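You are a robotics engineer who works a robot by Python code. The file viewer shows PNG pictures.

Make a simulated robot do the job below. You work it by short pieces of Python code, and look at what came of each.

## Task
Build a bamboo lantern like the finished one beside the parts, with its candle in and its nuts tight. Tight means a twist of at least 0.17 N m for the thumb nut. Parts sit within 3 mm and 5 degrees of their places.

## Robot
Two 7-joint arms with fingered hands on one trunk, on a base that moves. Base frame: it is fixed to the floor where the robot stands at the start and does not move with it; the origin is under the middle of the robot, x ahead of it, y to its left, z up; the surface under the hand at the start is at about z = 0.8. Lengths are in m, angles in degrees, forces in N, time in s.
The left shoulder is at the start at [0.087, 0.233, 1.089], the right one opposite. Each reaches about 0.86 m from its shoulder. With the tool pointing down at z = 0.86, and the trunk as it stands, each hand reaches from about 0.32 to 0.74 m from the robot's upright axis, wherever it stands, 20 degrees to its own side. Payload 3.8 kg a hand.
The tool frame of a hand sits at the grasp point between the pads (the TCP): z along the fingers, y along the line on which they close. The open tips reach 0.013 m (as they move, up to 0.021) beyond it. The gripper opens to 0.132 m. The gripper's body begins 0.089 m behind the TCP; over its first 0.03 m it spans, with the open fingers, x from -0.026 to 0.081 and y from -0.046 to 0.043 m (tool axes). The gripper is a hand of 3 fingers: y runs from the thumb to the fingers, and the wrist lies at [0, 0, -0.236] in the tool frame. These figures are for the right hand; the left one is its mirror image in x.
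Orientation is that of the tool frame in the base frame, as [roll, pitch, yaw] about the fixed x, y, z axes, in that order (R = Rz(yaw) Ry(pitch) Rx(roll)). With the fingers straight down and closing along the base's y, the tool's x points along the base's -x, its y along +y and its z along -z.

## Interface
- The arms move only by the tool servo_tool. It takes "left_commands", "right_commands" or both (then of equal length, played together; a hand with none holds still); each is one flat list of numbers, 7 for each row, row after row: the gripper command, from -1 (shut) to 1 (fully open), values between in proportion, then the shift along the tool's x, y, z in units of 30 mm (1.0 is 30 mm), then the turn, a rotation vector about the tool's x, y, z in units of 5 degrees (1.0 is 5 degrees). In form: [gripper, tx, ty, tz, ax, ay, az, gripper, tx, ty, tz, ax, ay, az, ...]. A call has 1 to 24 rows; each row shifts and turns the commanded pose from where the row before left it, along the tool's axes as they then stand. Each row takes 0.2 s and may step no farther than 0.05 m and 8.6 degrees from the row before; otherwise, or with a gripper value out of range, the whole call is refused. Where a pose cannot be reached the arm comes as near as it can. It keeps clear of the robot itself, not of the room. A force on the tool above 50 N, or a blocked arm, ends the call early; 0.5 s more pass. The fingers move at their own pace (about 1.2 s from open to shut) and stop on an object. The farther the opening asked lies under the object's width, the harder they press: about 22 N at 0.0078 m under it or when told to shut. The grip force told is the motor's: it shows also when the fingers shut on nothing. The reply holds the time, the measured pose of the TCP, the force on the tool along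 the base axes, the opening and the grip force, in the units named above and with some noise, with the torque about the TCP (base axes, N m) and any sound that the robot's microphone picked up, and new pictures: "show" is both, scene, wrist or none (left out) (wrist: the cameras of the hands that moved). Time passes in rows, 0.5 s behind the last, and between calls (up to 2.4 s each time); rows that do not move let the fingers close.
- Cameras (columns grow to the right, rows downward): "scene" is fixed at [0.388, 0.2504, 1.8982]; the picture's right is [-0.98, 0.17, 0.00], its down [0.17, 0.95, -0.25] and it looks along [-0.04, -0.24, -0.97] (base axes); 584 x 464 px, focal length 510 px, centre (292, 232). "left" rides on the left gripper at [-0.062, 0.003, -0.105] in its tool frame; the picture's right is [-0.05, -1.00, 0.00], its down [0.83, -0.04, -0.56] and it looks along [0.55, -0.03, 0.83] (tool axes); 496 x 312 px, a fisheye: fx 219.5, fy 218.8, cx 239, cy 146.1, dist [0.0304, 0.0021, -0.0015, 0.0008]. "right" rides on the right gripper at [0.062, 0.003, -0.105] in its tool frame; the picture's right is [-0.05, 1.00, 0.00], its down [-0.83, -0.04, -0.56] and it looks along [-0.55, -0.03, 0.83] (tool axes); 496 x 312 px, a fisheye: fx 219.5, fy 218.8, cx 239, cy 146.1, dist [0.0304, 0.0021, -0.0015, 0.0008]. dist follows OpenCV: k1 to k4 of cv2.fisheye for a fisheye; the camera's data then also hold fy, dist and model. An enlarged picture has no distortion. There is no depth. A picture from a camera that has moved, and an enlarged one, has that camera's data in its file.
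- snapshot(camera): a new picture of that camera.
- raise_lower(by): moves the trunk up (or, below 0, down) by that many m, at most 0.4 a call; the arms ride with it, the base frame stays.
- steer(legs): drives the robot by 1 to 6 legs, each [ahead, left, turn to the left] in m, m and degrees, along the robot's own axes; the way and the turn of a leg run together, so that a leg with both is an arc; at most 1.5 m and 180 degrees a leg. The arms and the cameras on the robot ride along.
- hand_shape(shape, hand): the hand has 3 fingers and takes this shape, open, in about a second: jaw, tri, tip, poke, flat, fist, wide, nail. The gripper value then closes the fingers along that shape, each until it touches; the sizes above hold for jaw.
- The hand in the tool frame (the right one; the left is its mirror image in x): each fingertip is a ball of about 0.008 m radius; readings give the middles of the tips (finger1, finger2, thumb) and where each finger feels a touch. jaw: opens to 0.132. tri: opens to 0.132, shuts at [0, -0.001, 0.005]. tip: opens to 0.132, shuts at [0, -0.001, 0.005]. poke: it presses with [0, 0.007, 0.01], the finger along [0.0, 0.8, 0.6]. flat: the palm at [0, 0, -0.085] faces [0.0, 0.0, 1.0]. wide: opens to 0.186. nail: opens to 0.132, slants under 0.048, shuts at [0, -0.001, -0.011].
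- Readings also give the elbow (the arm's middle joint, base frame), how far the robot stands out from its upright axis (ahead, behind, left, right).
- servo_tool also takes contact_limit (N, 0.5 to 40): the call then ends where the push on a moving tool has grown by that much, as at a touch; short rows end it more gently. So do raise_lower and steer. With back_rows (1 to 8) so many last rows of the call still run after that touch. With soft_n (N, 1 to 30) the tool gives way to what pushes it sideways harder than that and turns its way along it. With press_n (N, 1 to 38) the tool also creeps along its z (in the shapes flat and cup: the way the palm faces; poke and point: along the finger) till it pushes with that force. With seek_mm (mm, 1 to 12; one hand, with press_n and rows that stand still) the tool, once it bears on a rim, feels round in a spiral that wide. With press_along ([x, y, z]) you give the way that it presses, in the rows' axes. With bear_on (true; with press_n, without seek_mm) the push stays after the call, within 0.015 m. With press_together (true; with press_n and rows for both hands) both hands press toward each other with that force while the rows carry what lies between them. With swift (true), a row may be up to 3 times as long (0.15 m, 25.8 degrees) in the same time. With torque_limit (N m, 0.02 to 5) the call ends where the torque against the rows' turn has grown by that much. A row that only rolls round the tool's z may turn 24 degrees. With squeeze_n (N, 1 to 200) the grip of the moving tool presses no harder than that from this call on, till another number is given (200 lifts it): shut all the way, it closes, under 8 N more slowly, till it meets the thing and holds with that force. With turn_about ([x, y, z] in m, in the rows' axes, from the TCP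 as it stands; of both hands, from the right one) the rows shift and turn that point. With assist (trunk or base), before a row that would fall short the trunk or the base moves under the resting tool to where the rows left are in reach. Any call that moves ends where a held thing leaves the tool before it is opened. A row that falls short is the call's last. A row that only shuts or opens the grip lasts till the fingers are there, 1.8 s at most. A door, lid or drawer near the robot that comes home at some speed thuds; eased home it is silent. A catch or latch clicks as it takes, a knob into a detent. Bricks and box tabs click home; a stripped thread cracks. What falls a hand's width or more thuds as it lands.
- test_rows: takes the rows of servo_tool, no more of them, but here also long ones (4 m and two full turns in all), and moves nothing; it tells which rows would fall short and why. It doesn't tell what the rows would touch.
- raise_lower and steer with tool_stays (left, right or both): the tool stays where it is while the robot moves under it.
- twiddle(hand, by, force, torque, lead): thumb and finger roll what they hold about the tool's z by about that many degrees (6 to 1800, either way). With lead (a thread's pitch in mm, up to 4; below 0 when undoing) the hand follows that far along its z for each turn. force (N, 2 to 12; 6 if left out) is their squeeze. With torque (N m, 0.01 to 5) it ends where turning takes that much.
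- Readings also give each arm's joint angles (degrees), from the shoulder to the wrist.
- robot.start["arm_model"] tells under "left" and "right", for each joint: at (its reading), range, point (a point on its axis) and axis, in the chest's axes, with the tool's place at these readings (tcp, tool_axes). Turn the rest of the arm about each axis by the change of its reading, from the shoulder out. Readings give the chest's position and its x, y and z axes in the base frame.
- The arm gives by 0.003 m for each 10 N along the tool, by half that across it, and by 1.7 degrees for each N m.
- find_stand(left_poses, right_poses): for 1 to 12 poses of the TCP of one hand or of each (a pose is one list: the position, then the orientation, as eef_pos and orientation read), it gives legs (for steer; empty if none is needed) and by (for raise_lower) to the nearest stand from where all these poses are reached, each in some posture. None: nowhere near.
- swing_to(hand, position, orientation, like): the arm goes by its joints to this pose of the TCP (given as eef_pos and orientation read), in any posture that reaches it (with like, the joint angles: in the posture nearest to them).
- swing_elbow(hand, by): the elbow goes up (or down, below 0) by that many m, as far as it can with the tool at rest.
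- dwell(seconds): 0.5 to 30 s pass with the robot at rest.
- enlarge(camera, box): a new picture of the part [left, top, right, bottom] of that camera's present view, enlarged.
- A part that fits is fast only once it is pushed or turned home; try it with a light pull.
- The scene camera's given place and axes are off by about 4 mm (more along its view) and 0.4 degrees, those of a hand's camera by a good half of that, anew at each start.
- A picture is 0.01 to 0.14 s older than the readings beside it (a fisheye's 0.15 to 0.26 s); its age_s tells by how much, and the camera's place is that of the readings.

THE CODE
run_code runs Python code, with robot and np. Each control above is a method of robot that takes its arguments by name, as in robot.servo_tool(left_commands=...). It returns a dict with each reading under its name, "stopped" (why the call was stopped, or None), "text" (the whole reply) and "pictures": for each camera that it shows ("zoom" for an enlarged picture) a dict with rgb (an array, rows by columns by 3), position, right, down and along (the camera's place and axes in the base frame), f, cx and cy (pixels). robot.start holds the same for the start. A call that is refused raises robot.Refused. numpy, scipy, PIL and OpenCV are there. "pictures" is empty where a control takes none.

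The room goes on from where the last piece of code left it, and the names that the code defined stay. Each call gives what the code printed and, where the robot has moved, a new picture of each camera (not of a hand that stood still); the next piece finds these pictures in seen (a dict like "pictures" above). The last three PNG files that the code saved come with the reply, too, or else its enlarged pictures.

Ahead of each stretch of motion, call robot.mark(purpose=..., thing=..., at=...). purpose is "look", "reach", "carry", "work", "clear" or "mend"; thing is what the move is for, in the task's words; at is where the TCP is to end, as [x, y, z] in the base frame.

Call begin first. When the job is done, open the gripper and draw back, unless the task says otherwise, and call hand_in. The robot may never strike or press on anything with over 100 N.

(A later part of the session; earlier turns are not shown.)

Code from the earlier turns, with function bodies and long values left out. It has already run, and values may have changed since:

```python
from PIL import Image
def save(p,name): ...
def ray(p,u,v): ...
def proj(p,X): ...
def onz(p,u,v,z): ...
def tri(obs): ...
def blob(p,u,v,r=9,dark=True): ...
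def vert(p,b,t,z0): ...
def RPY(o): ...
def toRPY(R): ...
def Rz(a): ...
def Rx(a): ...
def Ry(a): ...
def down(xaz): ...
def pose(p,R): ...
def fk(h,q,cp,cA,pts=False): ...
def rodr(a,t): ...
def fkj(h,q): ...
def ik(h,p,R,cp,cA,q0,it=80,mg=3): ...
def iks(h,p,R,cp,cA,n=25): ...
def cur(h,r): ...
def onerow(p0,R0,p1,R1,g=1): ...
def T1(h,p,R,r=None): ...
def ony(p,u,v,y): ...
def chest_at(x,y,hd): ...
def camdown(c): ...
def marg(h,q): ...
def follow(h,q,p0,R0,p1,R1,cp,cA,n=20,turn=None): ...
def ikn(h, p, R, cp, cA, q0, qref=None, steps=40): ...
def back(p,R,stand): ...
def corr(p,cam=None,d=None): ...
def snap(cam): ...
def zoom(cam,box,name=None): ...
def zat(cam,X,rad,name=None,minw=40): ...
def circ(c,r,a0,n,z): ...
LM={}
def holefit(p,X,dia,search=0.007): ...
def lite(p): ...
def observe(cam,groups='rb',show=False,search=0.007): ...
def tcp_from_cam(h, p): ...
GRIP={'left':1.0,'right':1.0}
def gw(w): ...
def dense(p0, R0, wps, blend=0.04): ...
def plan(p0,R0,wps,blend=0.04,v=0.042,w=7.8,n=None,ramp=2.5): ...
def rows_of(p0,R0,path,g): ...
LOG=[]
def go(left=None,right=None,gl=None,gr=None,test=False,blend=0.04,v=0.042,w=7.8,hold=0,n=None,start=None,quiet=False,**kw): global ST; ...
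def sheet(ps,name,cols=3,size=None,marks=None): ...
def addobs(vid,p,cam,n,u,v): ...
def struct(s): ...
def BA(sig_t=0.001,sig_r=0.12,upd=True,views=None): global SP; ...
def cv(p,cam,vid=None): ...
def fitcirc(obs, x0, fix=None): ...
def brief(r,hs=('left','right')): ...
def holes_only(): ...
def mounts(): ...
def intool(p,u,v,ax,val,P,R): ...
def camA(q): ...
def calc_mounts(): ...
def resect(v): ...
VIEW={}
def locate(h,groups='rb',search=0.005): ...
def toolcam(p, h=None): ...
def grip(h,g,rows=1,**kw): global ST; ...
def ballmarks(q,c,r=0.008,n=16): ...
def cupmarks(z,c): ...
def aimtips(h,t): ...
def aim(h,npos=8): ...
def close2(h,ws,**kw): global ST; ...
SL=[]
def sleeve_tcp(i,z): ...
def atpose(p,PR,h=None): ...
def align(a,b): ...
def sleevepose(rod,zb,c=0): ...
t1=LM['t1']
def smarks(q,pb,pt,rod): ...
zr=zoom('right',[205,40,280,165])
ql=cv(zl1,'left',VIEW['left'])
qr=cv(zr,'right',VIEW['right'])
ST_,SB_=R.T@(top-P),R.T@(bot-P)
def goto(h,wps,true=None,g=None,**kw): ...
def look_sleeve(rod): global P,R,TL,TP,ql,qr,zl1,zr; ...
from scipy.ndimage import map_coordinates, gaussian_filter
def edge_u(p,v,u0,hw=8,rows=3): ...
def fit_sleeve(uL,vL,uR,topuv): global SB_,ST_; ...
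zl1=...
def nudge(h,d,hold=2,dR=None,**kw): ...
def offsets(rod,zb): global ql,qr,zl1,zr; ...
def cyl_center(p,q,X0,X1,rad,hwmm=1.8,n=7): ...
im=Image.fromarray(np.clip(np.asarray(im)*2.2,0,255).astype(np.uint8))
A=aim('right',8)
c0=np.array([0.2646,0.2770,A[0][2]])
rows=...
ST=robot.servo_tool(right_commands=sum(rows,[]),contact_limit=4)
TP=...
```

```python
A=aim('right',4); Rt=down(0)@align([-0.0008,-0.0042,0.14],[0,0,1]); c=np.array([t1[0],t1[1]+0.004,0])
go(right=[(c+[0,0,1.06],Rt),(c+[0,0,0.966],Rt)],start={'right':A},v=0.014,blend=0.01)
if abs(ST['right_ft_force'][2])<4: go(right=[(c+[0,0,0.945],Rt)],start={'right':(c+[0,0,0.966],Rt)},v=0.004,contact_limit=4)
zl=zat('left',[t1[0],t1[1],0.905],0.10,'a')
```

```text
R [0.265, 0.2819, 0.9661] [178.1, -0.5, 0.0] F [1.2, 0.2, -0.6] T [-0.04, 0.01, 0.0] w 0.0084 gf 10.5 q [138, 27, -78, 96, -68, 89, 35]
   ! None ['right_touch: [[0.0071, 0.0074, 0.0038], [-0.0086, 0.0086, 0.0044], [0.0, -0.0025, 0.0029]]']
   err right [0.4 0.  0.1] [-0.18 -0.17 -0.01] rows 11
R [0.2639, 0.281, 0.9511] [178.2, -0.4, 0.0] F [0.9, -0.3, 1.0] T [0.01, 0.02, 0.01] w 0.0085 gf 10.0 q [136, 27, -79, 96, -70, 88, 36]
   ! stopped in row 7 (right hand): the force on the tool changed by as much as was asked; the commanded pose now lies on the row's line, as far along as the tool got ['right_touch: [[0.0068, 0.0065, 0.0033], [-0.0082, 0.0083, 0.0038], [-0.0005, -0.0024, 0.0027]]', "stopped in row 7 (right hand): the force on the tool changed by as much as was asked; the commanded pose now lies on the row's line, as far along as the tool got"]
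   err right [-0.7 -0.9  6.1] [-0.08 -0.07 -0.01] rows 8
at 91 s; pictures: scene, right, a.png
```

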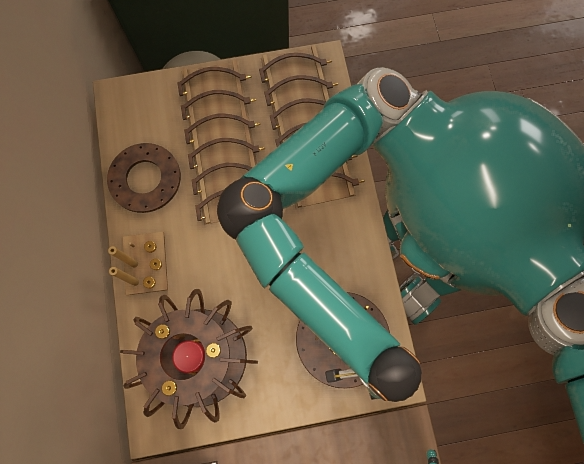

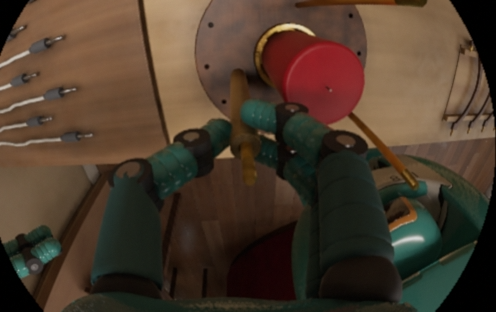

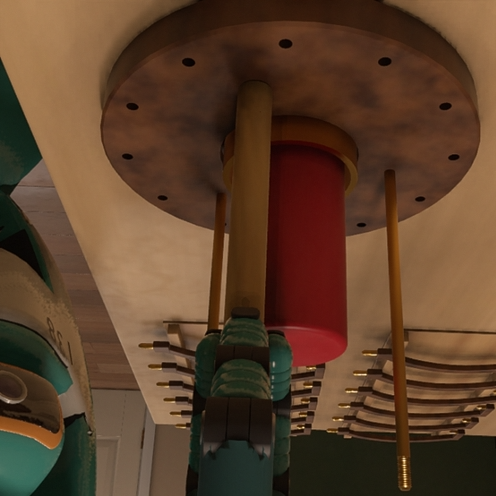

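```python
def fetch_sleeve(i):
    robot.mark(purpose='clear',thing='bamboo sleeve',at=[float(a) for a in cur('right',ST)[0]*[1,1,0]+[0,0,1.03]])
    grip('right',gw(0.028))
    A=aim('right',4)
    W=[(A[0]*[1,1,0]+[0,0,1.04],A[1]),([0.55,-0.01,1.04],down(-60)),(sleeve_tcp(i,1.02),down(-90)),(sleeve_tcp(i,0.975),down(-90))]
    if go(right=W,test=True,blend=[0.025,0.1,0.03],start={'right':A}):
        robot.mark(purpose='reach',thing='bamboo sleeve',at=[float(a) for a in sleeve_tcp(i,0.941)])
        go(right=W,blend=[0.025,0.1,0.03],start={'right':A},v=0.046,w=8.4)
fetch_sleeve(1)
```

```text
R [0.264, 0.2812, 0.9507] [178.2, -0.4, -0.1] F [0.42, -0.06, 0.4] T [0.01, 0.02, -0.01] w 0.0275 gf 0.1 q [136, 27, -79, 96, -70, 88, 36]
   tips [[0.0125, 0.0221, 0.0055], [-0.0118, 0.0215, 0.005], [-0.0004, -0.0237, 0.0048]]
19 rows: ['every row is in reach']
R [0.6983, -0.0154, 0.9756] [-179.8, 0.0, -89.9] F [-0.2, -0.2, 0.7] T [-0.03, 0.01, -0.04] w 0.0264 gf 0.0 q [125, 71, -87, 63, -75, 96, 47]
   err right [ 0.1 -0.6  0.6] [ 0.  -0.2  0.1] rows 18
at 96 s; pictures: scene, right
```

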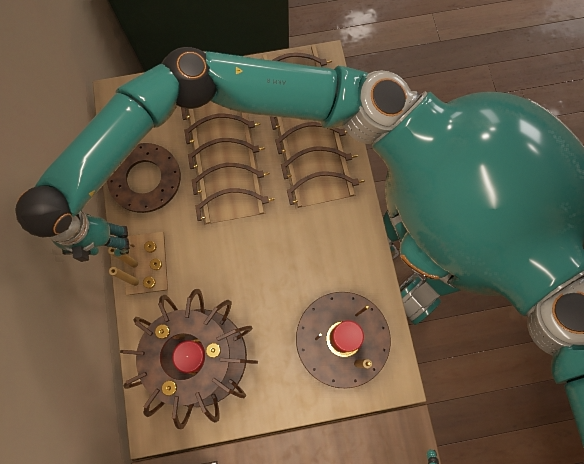

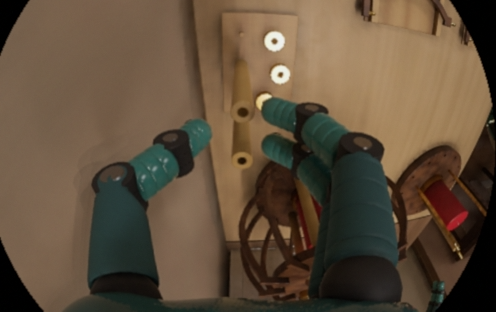

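```python
_=observe('scene','b',False,0.004)
A=aim('right',8); print(A[0],toRPY(A[1]))
z=zat('right',SL[1],0.03); q=atpose(z,A)
sheet([z],'a',marks=[np.vstack([proj(q,circ(SL[1],0.008,0,12,SL[1][2])),proj(q,SL[1])])]); print(proj(q,SL[1]))
```

```text
view 46 scene 12 [-0.07  0.01]
[ 0.6979 -0.0146  0.9754] [180.      -0.0068 -90.    ]
[[225.5531 248.0812]]
at 96 s; pictures: scene, a.png
```

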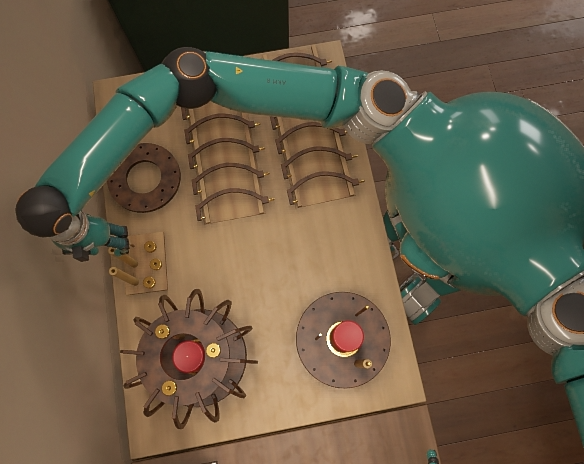

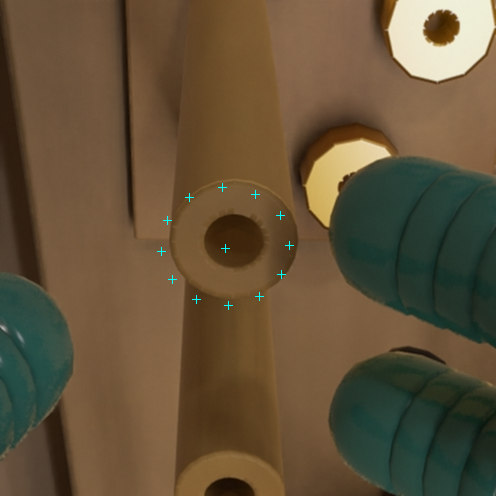

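```python
def take_sleeve(uv,rod,c=0):
    global ST_,SB_,A
    X=onz(atpose(z,A),*uv,0.9485); print(X)
    go(right=[([X[0]+0.003,X[1],0.940],down(-90))],start={'right':A},v=0.016)
    close2('right',[0.011,0.0062],squeeze_n=18)
    assert ST['right_finger_force']>3
    robot.mark(purpose='carry',thing='bamboo sleeve',at=[float(rod[0]),float(rod[1]),0.953])
    ST_=np.array([0,0.0033,-0.0085]); SB_=np.array([0,0.0033,0.1315])
    A=aim('right',4); G=sleevepose(rod,rod[2]+0.007,c)
    W=[(A[0]+[0,0,0.055],A[1]),([0.50,-0.02,1.10],down(-50)),(G[0]+[0.05,-0.05,0.018],down(c-8)),(G[0]+[0,0,0.01],G[1]),G]
    bl=[0.02,0.1,0.05,0.008]
    if go(right=W,test=True,blend=bl,start={'right':A}): go(right=W,blend=bl,start={'right':A},v=0.038,hold=1)
t0r=LM['t0']
take_sleeve((234.5,241),t0r)
```

```text
[ 0.694  -0.0156  0.9485]
R [0.6979, -0.0154, 0.9399] [-179.9, 0.0, -89.8] F [-0.5, 0.4, 0.3] T [0.04, 0.01, 0.01] w 0.0264 gf 0.1 q [121, 72, -87, 67, -76, 92, 48]
   err right [ 0.9  0.2 -0.1] [ 0.  -0.1  0.2] rows 5
R [0.6978, -0.0155, 0.9401] [-179.9, 0.2, -89.9] F [0.05, 0.16, -0.06] T [0.01, 0.01, -0.01] w 0.0109 gf 13.5 q [121, 72, -87, 67, -76, 92, 48]
   ! None ['right_touch: [[0.0068, 0.0075, 0.0044], [-0.0073, 0.0068, 0.0039], [0.0012, -0.004, 0.0019]]']
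   tips [[0.0115, 0.0092, 0.0042], [-0.0112, 0.0119, 0.0044], [0.0003, -0.0096, 0.0018]]
17 rows: ['every row is in reach']
R [0.2481, 0.1845, 1.1271] [180.0, -0.1, 0.0] F [0.0, 0.0, -0.3] T [0.0, -0.02, 0.06] w 0.009 gf 7.6 q [151, 43, -68, 102, -49, 100, 37]
   ! None ['right_touch: [[0.0066, 0.0061, 0.0043], [-0.0077, 0.0068, 0.0043], [0.0009, -0.0042, 0.0024]]']
   err right [ 1.4 -1.1 -0.1] [-0.  -0.1 -0. ] rows 20
at 104 s; pictures: scene, right
```

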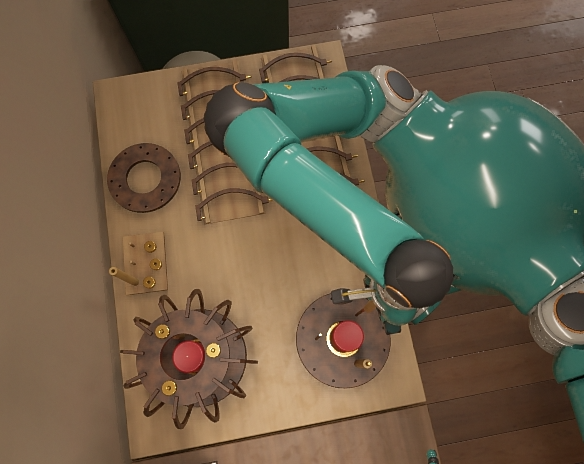

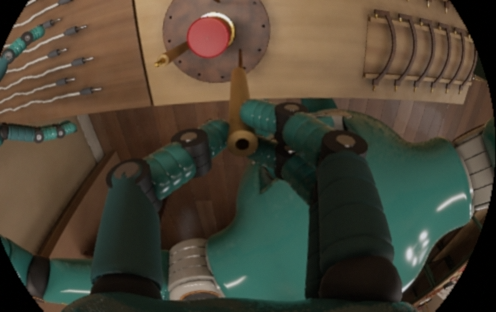

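```python
look_sleeve(t0r)
```

```text
view 47 left 10 [-0.39 -0.59]
  resect rms 0.05 [ 0.59 -0.62  0.49 -0.03 -0.02 -0.02]
  tool [0.2717 0.4506 0.9887] [179.79 -30.02 -89.97] minus reading [1.2 1.1 0.7] [-0.02  0.09 -0.03]
view 48 right 10 [ 1.5  -1.21]
  resect rms 0.14 [-0.53  0.93  0.62 -0.06 -0.1   0.01]
  tool [0.2471 0.185  1.1268] [179.97  -0.13  -0.04] minus reading [-1.   0.5 -0.3] [-0.03 -0.03 -0.04]
predicted bottom - rod [ 0.6959 -0.6447  6.5922] top [  0.381   -0.5683 146.5919] uv [[255.2, 245.7], [253.8, 209.8]] [[242.1, 148.6], [247.5, 414.3]]
at 104 s; pictures: a.png
```

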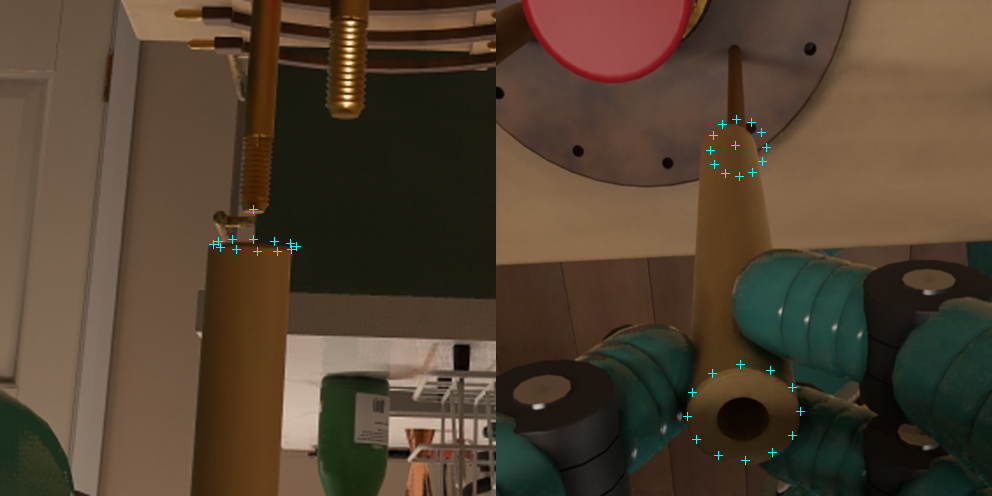

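```python
def offsets(rod,zb,show=True):
    global zl1,zr,ql,qr
    zl1=zat('left',[rod[0],rod[1],zb-0.003],0.032,minw=28); zr=zat('right',[rod[0],rod[1],zb],0.022,minw=30)
    ql=cv(zl1,'left',VIEW['left']); qr=cv(zr,'right',VIEW['right']); ax=lambda z: [rod[0],rod[1],z]; res=[];dirs=[];sl=[]
    for nm,p,q,a,b in (('L',zl1,ql,(min(zb-0.008,0.9705)-0.008,min(zb-0.008,0.9705)),(0.004,0.024)),('R',zr,qr,(zb-0.075,zb-0.045),(0.008,0.04))):
        r_=cyl_center(p,q,ax(a[0]),ax(a[1]),3.0,1.2,5); s_=cyl_center(p,q,ax(zb+b[0]),ax(zb+b[1]),8.0,3.2,9)
        hz=np.linspace(*b,9)*1000; ok=np.abs(s_[:,1]-16.2)<0.5
        from scipy.stats import theilslopes
        k,c0=theilslopes(s_[ok,0],hz[ok])[:2] if ok.sum()>2 else (np.nan,np.nan)
        ro=np.nanmedian(r_[:,0])
        print(nm,'rod',r_[:,0].round(2),r_[:,1].round(1),'sleeve',s_[:,0].round(2),s_[:,1].round(1),'=> %.2f slope %.2f deg'%(c0-ro,np.degrees(k)))
        v=np.array(ax(zb))-q['position']; n=np.cross(v,[0,0,1.]); n/=np.linalg.norm(n); n*=np.sign(n@q['right']); dirs.append(n[:2]); res.append(c0-ro); sl.append(k)
    d=np.linalg.solve(np.array(dirs),res); k=np.linalg.solve(np.array(dirs),sl); print('offset mm',d.round(2),'lean deg',np.degrees(k).round(2))
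    if show: sheet([zl1,zr],'a')
    return d,k
d,k=offsets(t0r,0.996)
```

```text
L rod [ 0.03  0.07 -0.41  0.03  0.49] [6.  6.  7.  6.  5.1] sleeve [-0.22 -0.27 -0.15 -0.18 -0.14 -0.22 -0.22 -0.2  -0.24] [16.2 16.2 16.2 16.2 16.1 16.  16.1 16.1 16.1] => -0.24 slope -0.03 deg
R rod [0.13 0.16 0.17 0.16 0.15] [5.8 5.8 5.8 5.8 5.8] sleeve [-2.05 -1.92 -1.9  -1.71 -1.63 -1.53 -1.44 -1.37 -1.29] [15.7 15.9 15.8 15.9 16.  15.9 16.  16.  16. ] => -2.36 slope 1.37 deg
offset mm [-0.11  2.37] lean deg [-0.11 -1.37]
at 104 s; pictures: a.png
```

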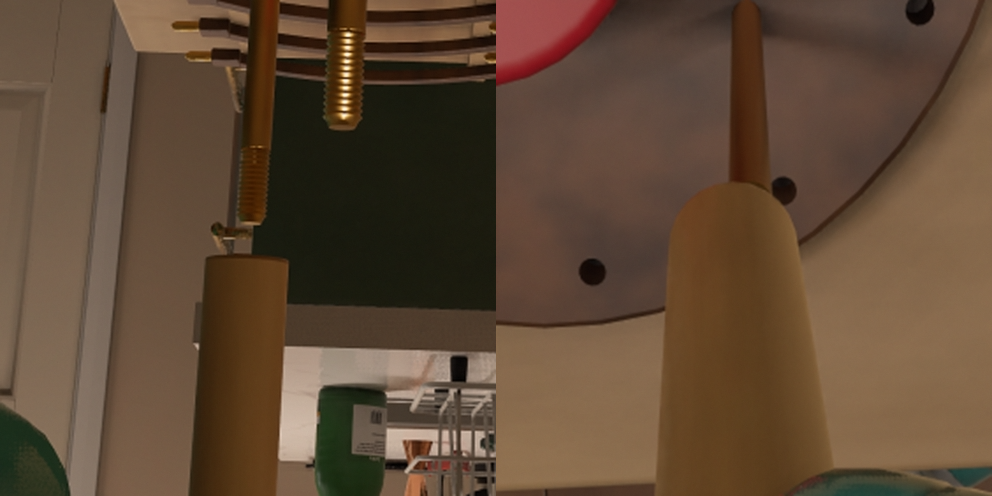

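```python
def sleeve_enter(rod,d,k,zb,c=0):
    global ST_,SB_
    P,R=TP; bot=np.array([rod[0]+d[0]/1000,rod[1]+d[1]/1000,zb]); top=bot+0.14*np.array([k[0],k[1],1])
    ST_,SB_=R.T@(top-P),R.T@(bot-P); print(ST_,SB_)
    G=sleevepose(rod+[0,-0.0005,0],rod[2]+0.003,c); A=aim('right',8); dd=A[0]-P; dR=A[1]@R.T
    G=(G[0]+dd,dR@G[1])
    go(right=[G],start={'right':A},v=0.004,w=1.0,hold=1,quiet=True)
    go(right=[(G[0]+[0,0,-0.012],G[1])],start={'right':G},v=0.004,contact_limit=3,hold=1)
sleeve_enter(t0r,d,k,0.9958)
```

```text
[-0.0007  0.0037 -0.009 ] [-0.0008  0.0003  0.131 ]
R [0.2473, 0.1848, 1.1187] [178.7, 0.2, -0.1] F [0.3, -0.1, 0.1] T [0.02, 0.0, 0.01] w 0.0094 gf 7.8 q [151, 42, -68, 102, -49, 100, 37]
   ! stopped in row 4 (right hand): the force on the tool changed by as much as was asked; the commanded pose now lies on the row's line, as far along as the tool got ['right_touch: [[0.0072, 0.0068, 0.004], [-0.0068, 0.0072, 0.0045], [-0.0008, -0.0041, 0.0024]]', "stopped in row 4 (right hand): the force on the tool changed by as much as was asked; the commanded pose now lies on the row's line, as far along as the tool got"]
   err right [-0.1 -0.7  7.8] [ 0.11  0.09 -0.18] rows 7
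at 106 s; pictures: scene, right
```

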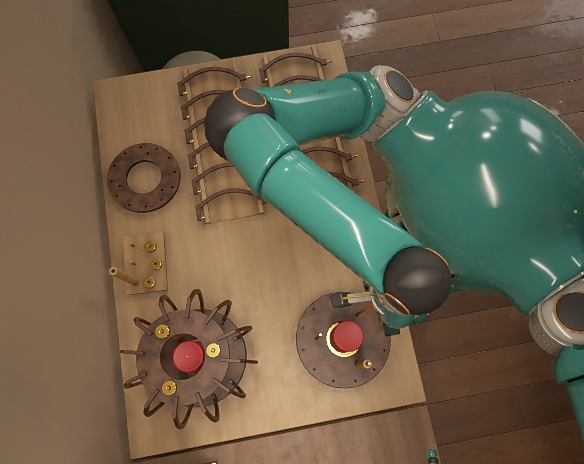

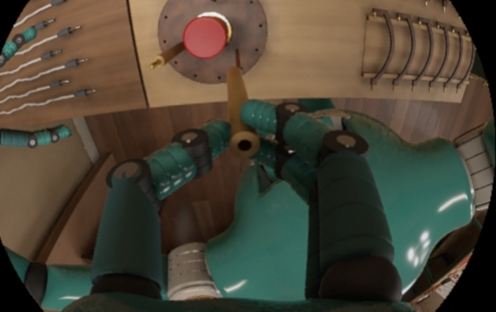

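```python
TL=locate('left','b'); TP=locate('right','b'); zb=(TP[0]+TP[1]@SB_)[2]; print(zb); d,k=offsets(t0r,zb)
```

```text
view 49 left 10 [-0.26 -0.96]
  resect rms 0.05 [ 0.41 -0.79  0.42 -0.03 -0.   -0.03]
  tool [0.2715 0.4507 0.9884] [179.77 -30.02 -89.94] minus reading [1.  1.2 0.5] [-0.02  0.11 -0.01]
view 50 right 9 [ 1.44 -0.83]
  resect rms 0.12 [-0.1   0.84  0.4  -0.09 -0.14  0.08]
  tool [0.2475 0.1864 1.1187] [178.66   0.19  -0.01] minus reading [ 0.2  1.6 -0. ] [-0.04 -0.01  0.09]
0.9877749707983096
L rod [ 0.06  0.03 -0.46  0.07  0.06] [6.  6.  6.9 6.  5.9] sleeve [0.5  0.56 0.49 0.54 0.48 0.58 0.53 0.54 0.43] [16.4 16.4 16.3 16.3 16.3 16.3 16.3 16.3 16.2] => 0.49 slope -0.07 deg
R rod [-0.04 -0.04 -0.04 -0.03 -0.03] [5.8 5.8 5.8 5.8 5.8] sleeve [-1.62 -0.88  0.09 -2.3  -1.43 -0.23 -0.22 -3.65 -3.65] [15.3 16.4 16.1 19.8 15.3 16.8 15.8 17.4 16.5] => 0.91 slope -3.40 deg
offset mm [ 0.45 -0.9 ] lean deg [0.11 3.41]
at 106 s; pictures: a.png
```

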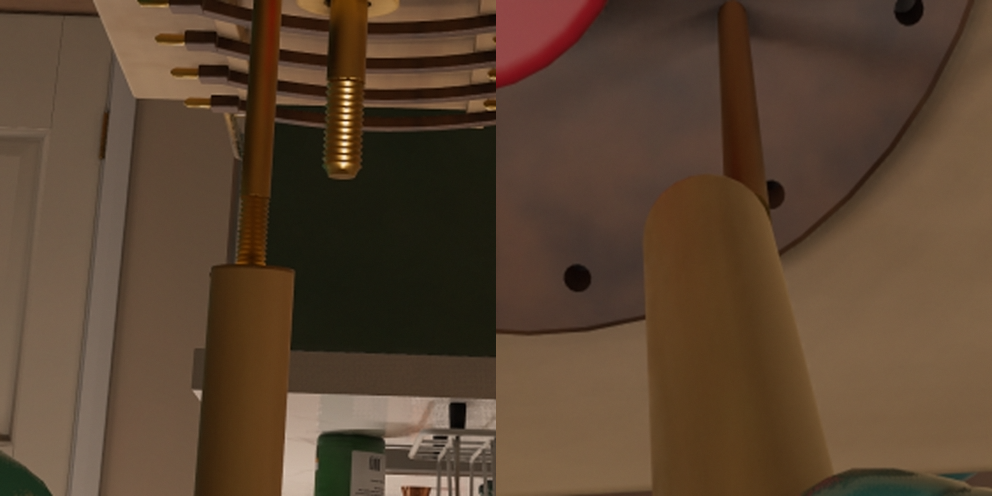

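```python
robot.mark(purpose='mend',thing='bamboo sleeve',at=[float(t0r[0]),float(t0r[1]),0.953])
nudge('right',[0,-3.0,3.5],v=0.003,hold=2)
```

```text
aim [0.2473 0.1857 1.1189] [178.62   0.13   0.04]
R [0.2481, 0.1833, 1.1217] [178.7, 0.2, -0.1] F [0.42, 0.09, -0.06] T [0.01, 0.0, 0.06] w 0.0094 gf 8.7 q [151, 43, -68, 102, -49, 100, 37]
   ! None ['right_touch: [[0.0065, 0.0064, 0.0037], [-0.0069, 0.0071, 0.0044], [-0.0001, -0.0041, 0.0033]]']
   err right [ 0.8  0.6 -0.7] [ 0.08  0.07 -0.14] rows 6
at 108 s; pictures: scene, right
```

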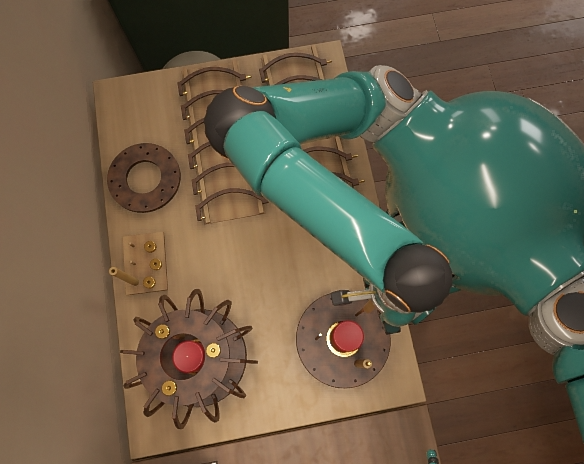

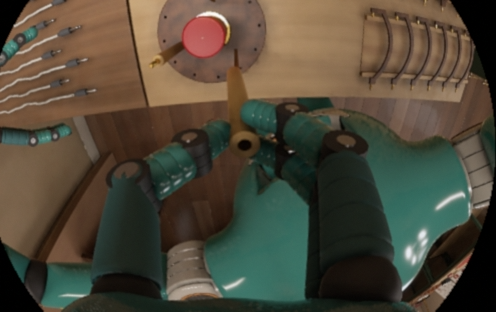

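```python
from scipy.stats import theilslopes
def cyl_fit(p,q,rod,z0,z1,rad,wmm,n=25,smax=3.5):
    # best straight pair of edges 2*rad apart; returns offset at z0 (mm) and slope
    g=gaussian_filter(p['rgb'].astype(float),(1.0,1.0,0)); G=np.zeros(g.shape[:2]); G[:,1:-1]=np.linalg.norm(g[:,2:]-g[:,:-2],axis=2); G=np.minimum(G,25)**0.7
    zs=np.linspace(z0,z1,n); X=np.array([[rod[0],rod[1],z] for z in zs]); uv=proj(q,X)
    v=X-q['position']; nn=np.cross(v,[0,0,1.]); nn/=np.linalg.norm(nn,axis=1)[:,None]; nn*=np.sign(nn@q['right'])[:,None]
    du=(proj(q,X+nn*0.001)-uv); h=(zs-z0)*1000; best=(-1,)
    for sl in np.radians(np.arange(-smax,smax+0.01,0.1)):
        o=np.arange(-wmm,wmm,0.04)[:,None]+h[None]*sl; sc=0
        for sg in (-1,1):
            e=o+sg*rad; sc=sc+map_coordinates(G,[uv[:,1]+e*du[:,1]-0.5,uv[:,0]+e*du[:,0]-0.5],order=1).mean(1)
        sc=gaussian_filter(sc,3); i=int(np.argmax(sc))
        if sc[i]>best[0]: best=(sc[i],o[i,0],sl)
    _,o,sl=best; mk=np.vstack([uv[::6]+((o+h[::6]*sl+sg*rad)[:,None])*du[::6] for sg in (-1,1)])
    return o,sl,nn[0][:2],mk
def offsets(rod,zb,show=True):
    global zl1,zr,ql,qr
    zl1=zat('left',[rod[0],rod[1],zb+0.004],0.036,minw=28); zr=zat('right',[rod[0],rod[1],zb+0.01],0.026,minw=30)
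    ql=cv(zl1,'left',VIEW['left']); qr=cv(zr,'right',VIEW['right']); res=[];dirs=[];sl=[];mk=[]
    zj=min(zb-0.006,0.9705)
    for nm,p,q,a,b in (('L',zl1,ql,(zj-0.008,zj),(0.003,0.035)),('R',zr,qr,(zb-0.07,zb-0.045),(0.006,0.05))):
        ro,_,_,m1=cyl_fit(p,q,rod,*a,2.95,1.0,smax=0.01); o,k,n,m2=cyl_fit(p,q,rod,zb+b[0],zb+b[1],8.05,8,smax=5)
        o-=k*b[0]*1000; print(nm,'rod %.2f sleeve %.2f slope %.1f'%(ro,o,np.degrees(k))); dirs.append(n); res.append(o-ro); sl.append(k); mk.append(np.vstack([m1,m2]))
    d=np.linalg.solve(np.array(dirs),res); k=np.linalg.solve(np.array(dirs),sl); print('offset mm',d.round(2),'lean deg',np.degrees(k).round(2))
    if show: sheet([zl1,zr],'a',marks=mk)
    return d,k
def look2(rod):
    global TL,TP,zb,d,k
    TL=locate('left','b'); TP=locate('right','b'); zb=(TP[0]+TP[1]@SB_)[2]; print('zb-tip %.1f'%((zb-rod[2])*1000)); d,k=offsets(rod,zb)
look2(t0r)
```

```text
view 51 left 10 [-0.28 -0.61]
  resect rms 0.05 [ 0.35 -0.62  0.44 -0.03  0.   -0.01]
  tool [0.2715 0.4507 0.9886] [179.8  -30.02 -89.96] minus reading [0.9 1.2 0.7] [-0.02  0.09 -0.01]
view 52 right 10 [ 1.31 -1.01]
  resect rms 0.15 [-0.31  0.86 -0.06 -0.09 -0.09  0.01]
  tool [0.247  0.1839 1.1224] [178.75   0.2   -0.04] minus reading [-1.1  0.6  0.7] [0.05 0.   0.06]
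zb-tip 2.8
L rod 0.04 sleeve 0.21 slope -0.2
R rod 0.00 sleeve -2.97 slope 2.4
offset mm [0.33 2.97] lean deg [-0.33 -2.39]
at 108 s; pictures: a.png
```

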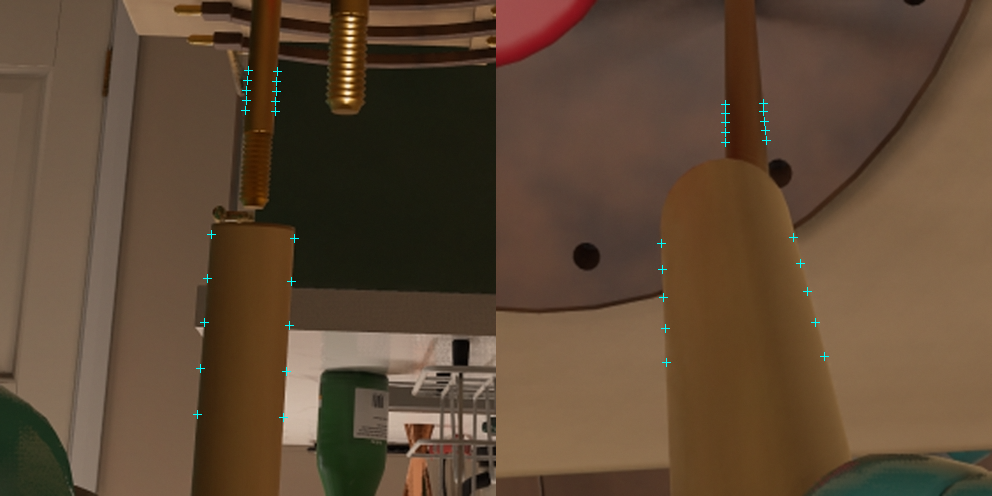

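```python
nudge('right',[-d[0],-d[1]-0.6,0],v=0.003,hold=2,quiet=True)
look2(t0r)
```

```text
aim [0.2474 0.1826 1.1223] [178.61   0.14   0.08]
view 53 left 10 [-0.25 -0.68]
  resect rms 0.05 [ 0.38 -0.63  0.42 -0.03 -0.01 -0.02]
  tool [0.2715 0.4507 0.9886] [179.79 -30.02 -89.96] minus reading [0.9 1.2 0.7] [-0.02  0.1  -0.01]
view 54 right 9 [ 1.71 -3.33]
  resect rms 0.12 [-1.42  0.96  0.48 -0.1  -0.19 -0.16]
  tool [0.2477 0.179  1.1225] [178.76   0.22  -0.06] minus reading [ 0.9 -0.3  0.7] [0.06 0.02 0.04]
zb-tip 2.9
L rod 0.04 sleeve 1.01 slope -0.2
R rod 0.12 sleeve 1.80 slope 2.3
offset mm [ 0.88 -1.77] lean deg [-0.32 -2.28]
at 109 s; pictures: scene, right, a.png
```

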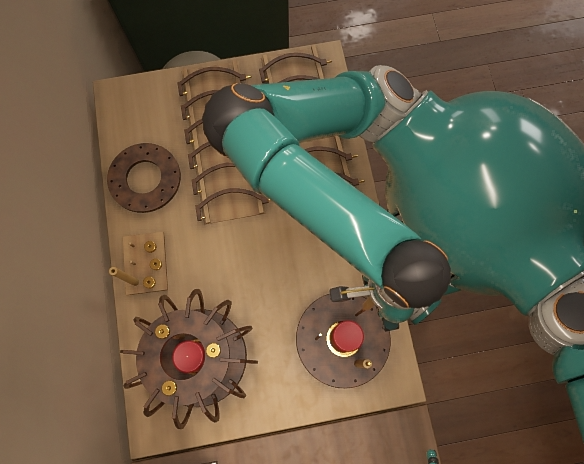

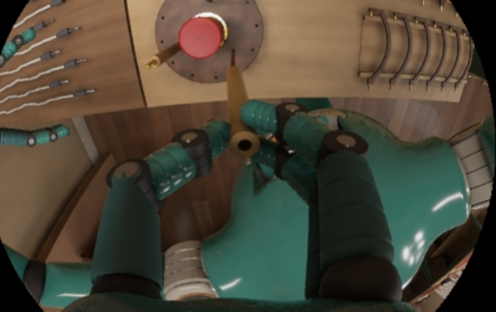

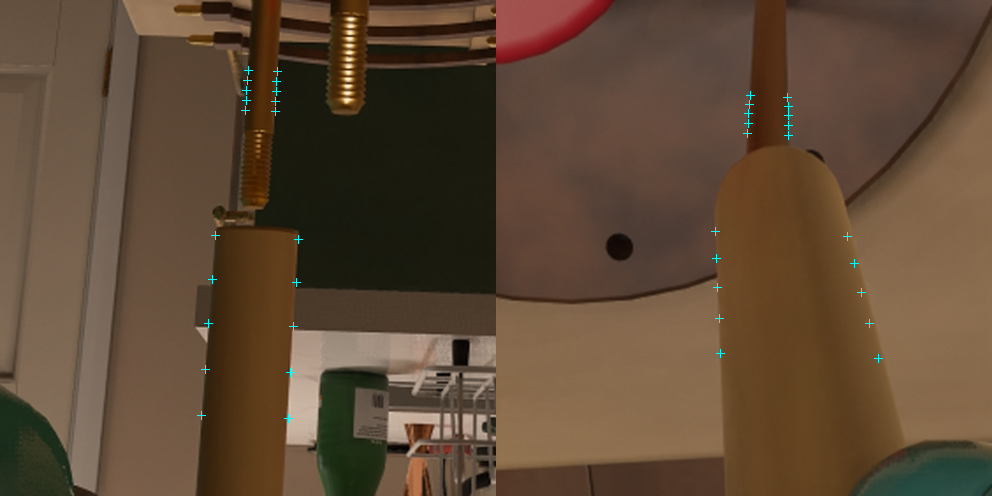

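```python
nudge('right',[-0.7,1.0,-1.0],v=0.002,hold=2,quiet=True)
look2(t0r)
```

```text
aim [0.2468 0.1789 1.1224] [178.61   0.14   0.08]
view 55 left 10 [-0.15 -0.64]
  resect rms 0.05 [ 0.45 -0.52  0.51 -0.01 -0.03 -0.03]
  tool [0.2716 0.4506 0.9886] [179.76 -30.   -89.96] minus reading [1.  1.1 0.7] [-0.    0.12 -0.03]
view 56 right 10 [ 1.38 -2.37]
  resect rms 0.14 [-1.21  0.66  0.34 -0.09 -0.11 -0.11]
  tool [0.247  0.1803 1.1227] [178.73   0.22  -0.02] minus reading [0.5 0.8 0.1] [0.03 0.02 0.08]
zb-tip 3.2
L rod 0.16 sleeve -4.88 slope 2.2
R rod 0.12 sleeve 2.64 slope 1.1
offset mm [-5.16 -2.15] lean deg [ 2.14 -1.26]
at 110 s; pictures: scene, a.png
```

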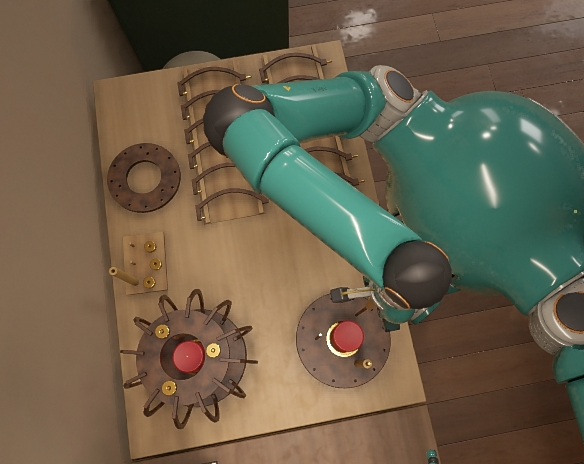

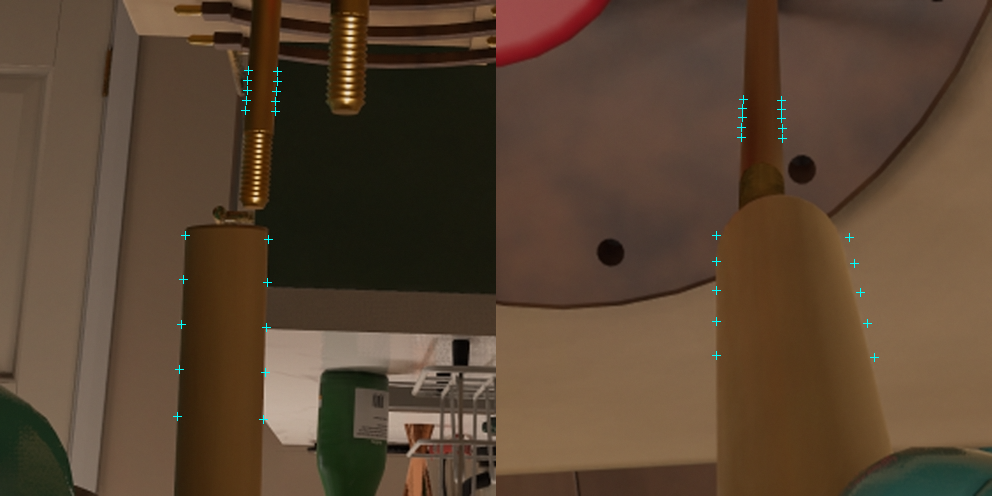

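```python
import io, contextlib
def quiet(f,*a,**k):
    with contextlib.redirect_stdout(io.StringIO()): return f(*a,**k)
for i in range(6):
    ST=robot.dwell(seconds=0.5); d,k=quiet(offsets,t0r,zb,False)
    print(ST['clock'],d.round(2),np.degrees(k).round(1),ST['right_gripper_width'],ST['right_finger_force'],ST['right_fingertips'])
for t in LOG[-9:]:
    print([l.split(': ')[1] for l in t.split('\n') if l.startswith(('clock','right_gripper','right_finger'))])
```

```text
110.7 [-4.61 -4.97] [ 1.8 -0. ] 0.0082 6.7 [[0.0119, 0.0109, 0.0046], [-0.0122, 0.011, 0.0052], [-0.0004, -0.0109, 0.0037]]
111.2 [-5.37 -3.85] [ 2.2 -0.6] 0.0082 6.3 [[0.0119, 0.0109, 0.0046], [-0.0119, 0.0117, 0.0039], [-0.0004, -0.0109, 0.0037]]
111.7 [-6.43 -0.67] [ 2.7 -1.9] 0.0082 6.8 [[0.0119, 0.0109, 0.0046], [-0.0115, 0.0104, 0.0059], [-0.0004, -0.0109, 0.0037]]
112.2 [-2.61 -2.87] [ 0.9 -1.1] 0.009 7.7 [[0.0119, 0.0109, 0.0046], [-0.0122, 0.0107, 0.0043], [-0.0004, -0.0109, 0.0037]]
112.8 [-4.89 -0.15] [ 2.  -2.2] 0.009 9.1 [[0.0122, 0.0099, 0.0053], [-0.0122, 0.0107, 0.0043], [-0.0004, -0.0109, 0.0037]]
113.3 [-3.44 -3.78] [ 1.4 -0.6] 0.009 7.2 [[0.0122, 0.0099, 0.0053], [-0.0122, 0.0107, 0.0043], [-0.0004, -0.0109, 0.0037]]
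['96.3', '0.0264', '0.0', '[[0.0125, 0.0224, 0.0061], [-0.0118, 0.0215, 0.005], [-0.0004, -0.0237, 0.0048]]']
['97.6', '0.0264', '0.1', '[[0.0125, 0.0224, 0.0061], [-0.0118, 0.0215, 0.005], [-0.0004, -0.0237, 0.0048]]']
['99.2', '0.0109', '13.5', '[[0.0115, 0.0092, 0.0042], [-0.0112, 0.0119, 0.0044], [0.0003, -0.0096, 0.0018]]']
['103.7', '0.009', '7.6', '[[0.0115, 0.0092, 0.0042], [-0.0112, 0.0119, 0.0044], [0.0005, -0.0106, 0.0034]]']
['105.0', '0.009', '8.6', '[[0.0117, 0.0112, 0.0036], [-0.0121, 0.012, 0.0047], [0.0002, -0.0109, 0.0035]]']
['106.4', '0.0094', '7.8', '[[0.0117, 0.0112, 0.0036], [-0.0121, 0.0105, 0.0048], [0.0002, -0.0109, 0.0035]]']
['107.7', '0.0094', '8.7', '[[0.0117, 0.0112, 0.0036], [-0.0121, 0.0105, 0.0048], [0.0002, -0.0109, 0.0035]]']
['108.9', '0.0091', '8.6', '[[0.0119, 0.0109, 0.0046], [-0.0121, 0.0105, 0.0048], [0.0002, -0.0109, 0.0035]]']
['110.2', '0.009', '8.3', '[[0.0119, 0.0109, 0.0046], [-0.0122, 0.0115, 0.0039], [0.0002, -0.0109, 0.0035]]']
at 113 s; pictures: scene, 1242_zoom.png, 1245_zoom.png, 1247_zoom.png
```

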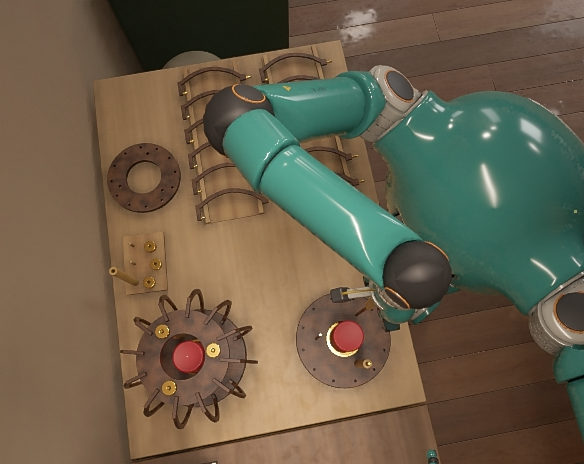

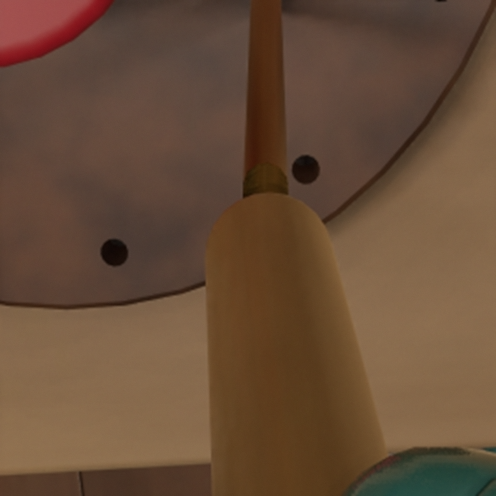

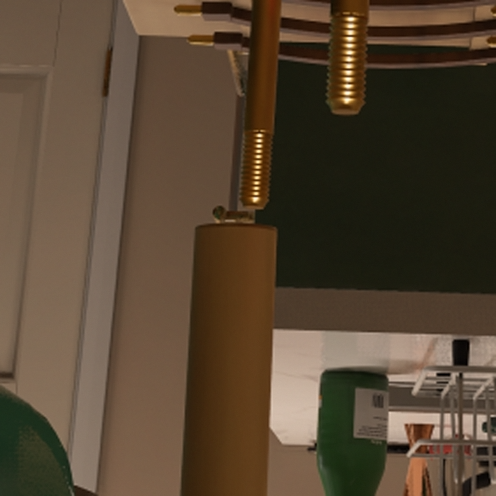

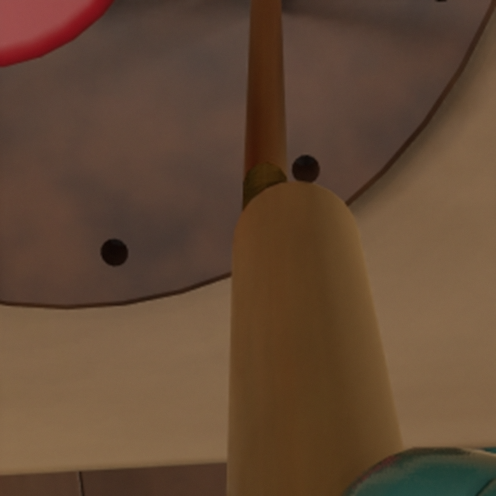

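```python
close2('right',[0.002],squeeze_n=11)
for i in range(4):
    ST=robot.dwell(seconds=0.5); d,k=quiet(offsets,t0r,zb,False)
    print(ST['clock'],d.round(2),np.degrees(k).round(1),ST['right_gripper_width'],ST['right_finger_force'],ST['right_fingertips'])
look2(t0r)
```

```text
R [0.2465, 0.1795, 1.1226] [178.7, 0.2, -0.1] F [-0.07, -0.04, -0.32] T [0.0, 0.0, 0.01] w 0.007 gf 11.0 q [151, 43, -68, 103, -49, 100, 38]
   ! None ['right_touch: [[0.0065, 0.0059, 0.0037], [-0.0064, 0.007, 0.0051], [-0.0004, -0.004, 0.0036]]']
   tips [[0.0122, 0.0099, 0.0053], [-0.012, 0.0107, 0.0048], [0.0004, -0.0105, 0.0031]]
114.5 [-2.2  -0.61] [ 0.8 -2.3] 0.007 10.6 [[0.0122, 0.0099, 0.0053], [-0.012, 0.0107, 0.0048], [0.0004, -0.0105, 0.0031]]
115.0 [-2.2  -0.61] [ 0.8 -2.3] 0.007 10.5 [[0.0122, 0.0099, 0.0053], [-0.012, 0.0107, 0.0048], [0.0004, -0.0105, 0.0031]]
115.5 [-2.25 -0.61] [ 0.9 -2.3] 0.007 10.6 [[0.0122, 0.0099, 0.0053], [-0.012, 0.0107, 0.0048], [0.0004, -0.0105, 0.0031]]
116.0 [-2.2  -0.61] [ 0.8 -2.3] 0.007 11.3 [[0.0122, 0.0099, 0.0053], [-0.012, 0.0107, 0.0048], [0.0004, -0.0105, 0.0031]]
view 57 left 10 [-0.23 -0.66]
  resect rms 0.05 [ 0.34 -0.63  0.45 -0.03 -0.   -0.02]
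  tool [0.2715 0.4507 0.9886] [179.79 -30.02 -89.95] minus reading [0.9 1.2 0.7] [-0.02  0.09 -0.01]
view 58 right 10 [ 1.36 -2.35]
  resect rms 0.13 [-1.36  0.62  0.33 -0.1  -0.09 -0.09]
  tool [0.247  0.1804 1.1227] [178.7    0.23  -0.03] minus reading [0.5 0.9 0.1] [-0.    0.03  0.07]
zb-tip 3.2
L rod 0.08 sleeve -2.13 slope 0.9
R rod 0.08 sleeve 0.86 slope 2.1
offset mm [-2.24 -0.62] lean deg [ 0.79 -2.16]
at 116 s; pictures: scene, a.png
```

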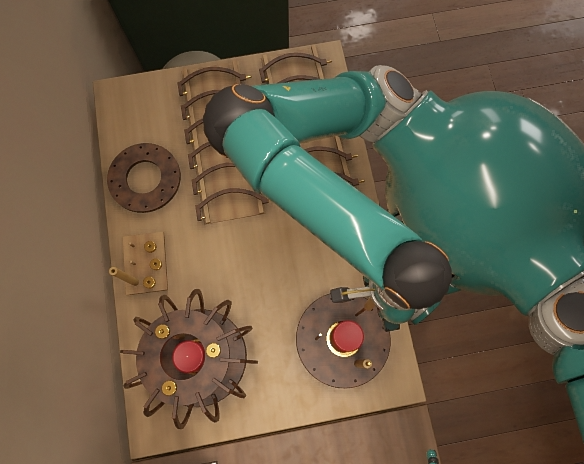

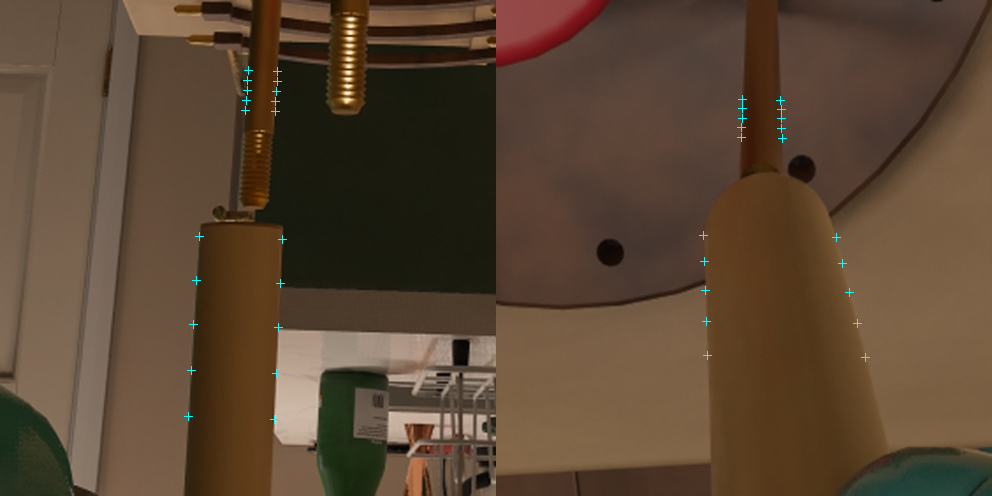

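```python
robot.mark(purpose='carry',thing='bamboo sleeve',at=[float(t0r[0]),float(t0r[1]),0.953])
nudge('right',[2.0,0.1,-0.8],v=0.002,hold=2,quiet=True)
look2(t0r)
```

```text
aim [0.246  0.1801 1.1215] [178.61   0.13   0.08]
view 59 left 10 [-0.17 -0.62]
  resect rms 0.05 [ 0.46 -0.49  0.55 -0.01 -0.03 -0.03]
  tool [0.2716 0.4506 0.9886] [179.76 -30.   -89.96] minus reading [1.  1.1 0.7] [-0.    0.12 -0.03]
view 60 right 10 [ 0.99 -2.55]
  resect rms 0.19 [-0.97  0.92 -0.32 -0.06 -0.19 -0.05]
  tool [0.2479 0.1813 1.1201] [178.69   0.21  -0.03] minus reading [-0.2 -0.3 -1.2] [-0.01  0.01  0.07]
zb-tip 0.5
L rod 0.12 sleeve -0.97 slope 0.9
R rod -0.04 sleeve -0.07 slope 2.2
offset mm [-1.08  0.09] lean deg [ 0.78 -2.25]
at 117 s; pictures: scene, a.png
```

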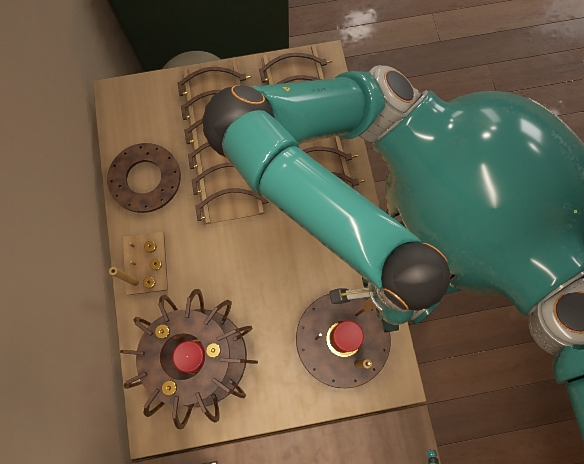

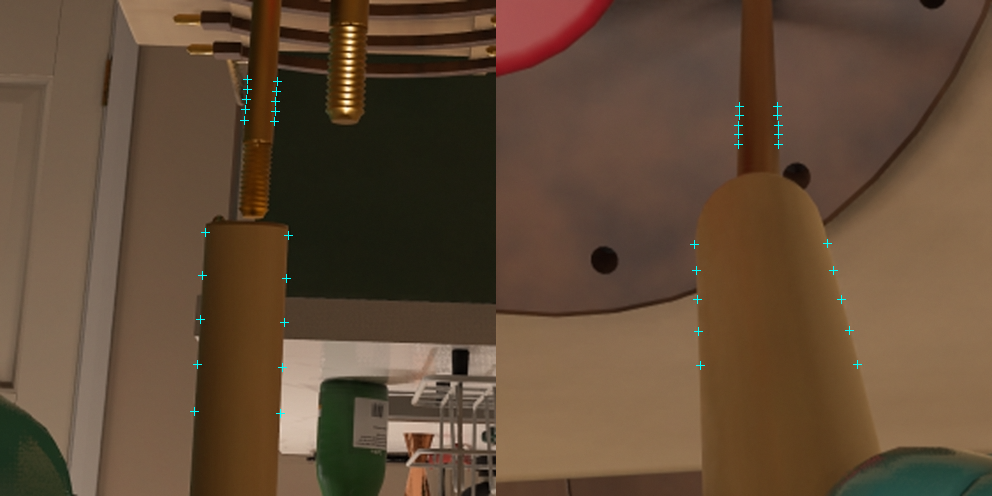

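```python
def sink(h,dxy,depths,pre=2,lim=3,dR=None):
    global ST
    A=aim(h,4); c0=A[0]+[dxy[0]/1000,dxy[1]/1000,0]; R1=A[1] if dR is None else dR@A[1]
    rows=rows_of(*A,[(c0,R1,0)]*pre+[(c0+[0,0,-d/1000],R1,0) for d in depths],GRIP[h])
    ST=robot.servo_tool(**{h+'_commands':sum(rows,[])},contact_limit=lim); LOG.append(ST['text']); print('  aim',A[0]); brief(ST,[h]); return not ST['stopped']
sink('right',[0.9,-0.3],[1,2.5,4.5,7,9,10,10])
look2(t0r)
```

```text
aim [0.2483 0.1799 1.1207]
R [0.2484, 0.1798, 1.1113] [178.7, 0.2, -0.1] F [1.0, -0.5, -1.0] T [-0.01, -0.01, 0.0] w 0.007 gf 11.3 q [150, 44, -68, 104, -50, 99, 38]
   ! None ['right_touch: [[0.0066, 0.0067, 0.0055], [-0.0077, 0.0073, 0.0052], [-0.0002, -0.0038, 0.003]]']
view 61 left 10 [-0.24 -0.68]
  resect rms 0.05 [ 0.39 -0.6   0.42 -0.02 -0.01 -0.02]
  tool [0.2715 0.4507 0.9886] [179.79 -30.01 -89.96] minus reading [0.9 1.2 0.7] [-0.01  0.1  -0.01]
view 62 right 9 [ 0.28 -0.81]
  resect rms 0.09 [ 0.16  0.78 -1.11 -0.02 -0.1  -0.02]
  tool [0.249  0.1806 1.1111] [178.72   0.07  -0.07] minus reading [ 0.6  0.8 -0.2] [ 0.02 -0.13  0.03]
zb-tip -8.5
L rod 0.04 sleeve 0.42 slope 1.1
R rod 0.04 sleeve 0.58 slope 2.1
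offset mm [ 0.35 -0.57] lean deg [ 0.99 -2.17]
at 119 s; pictures: scene, right, a.png
```

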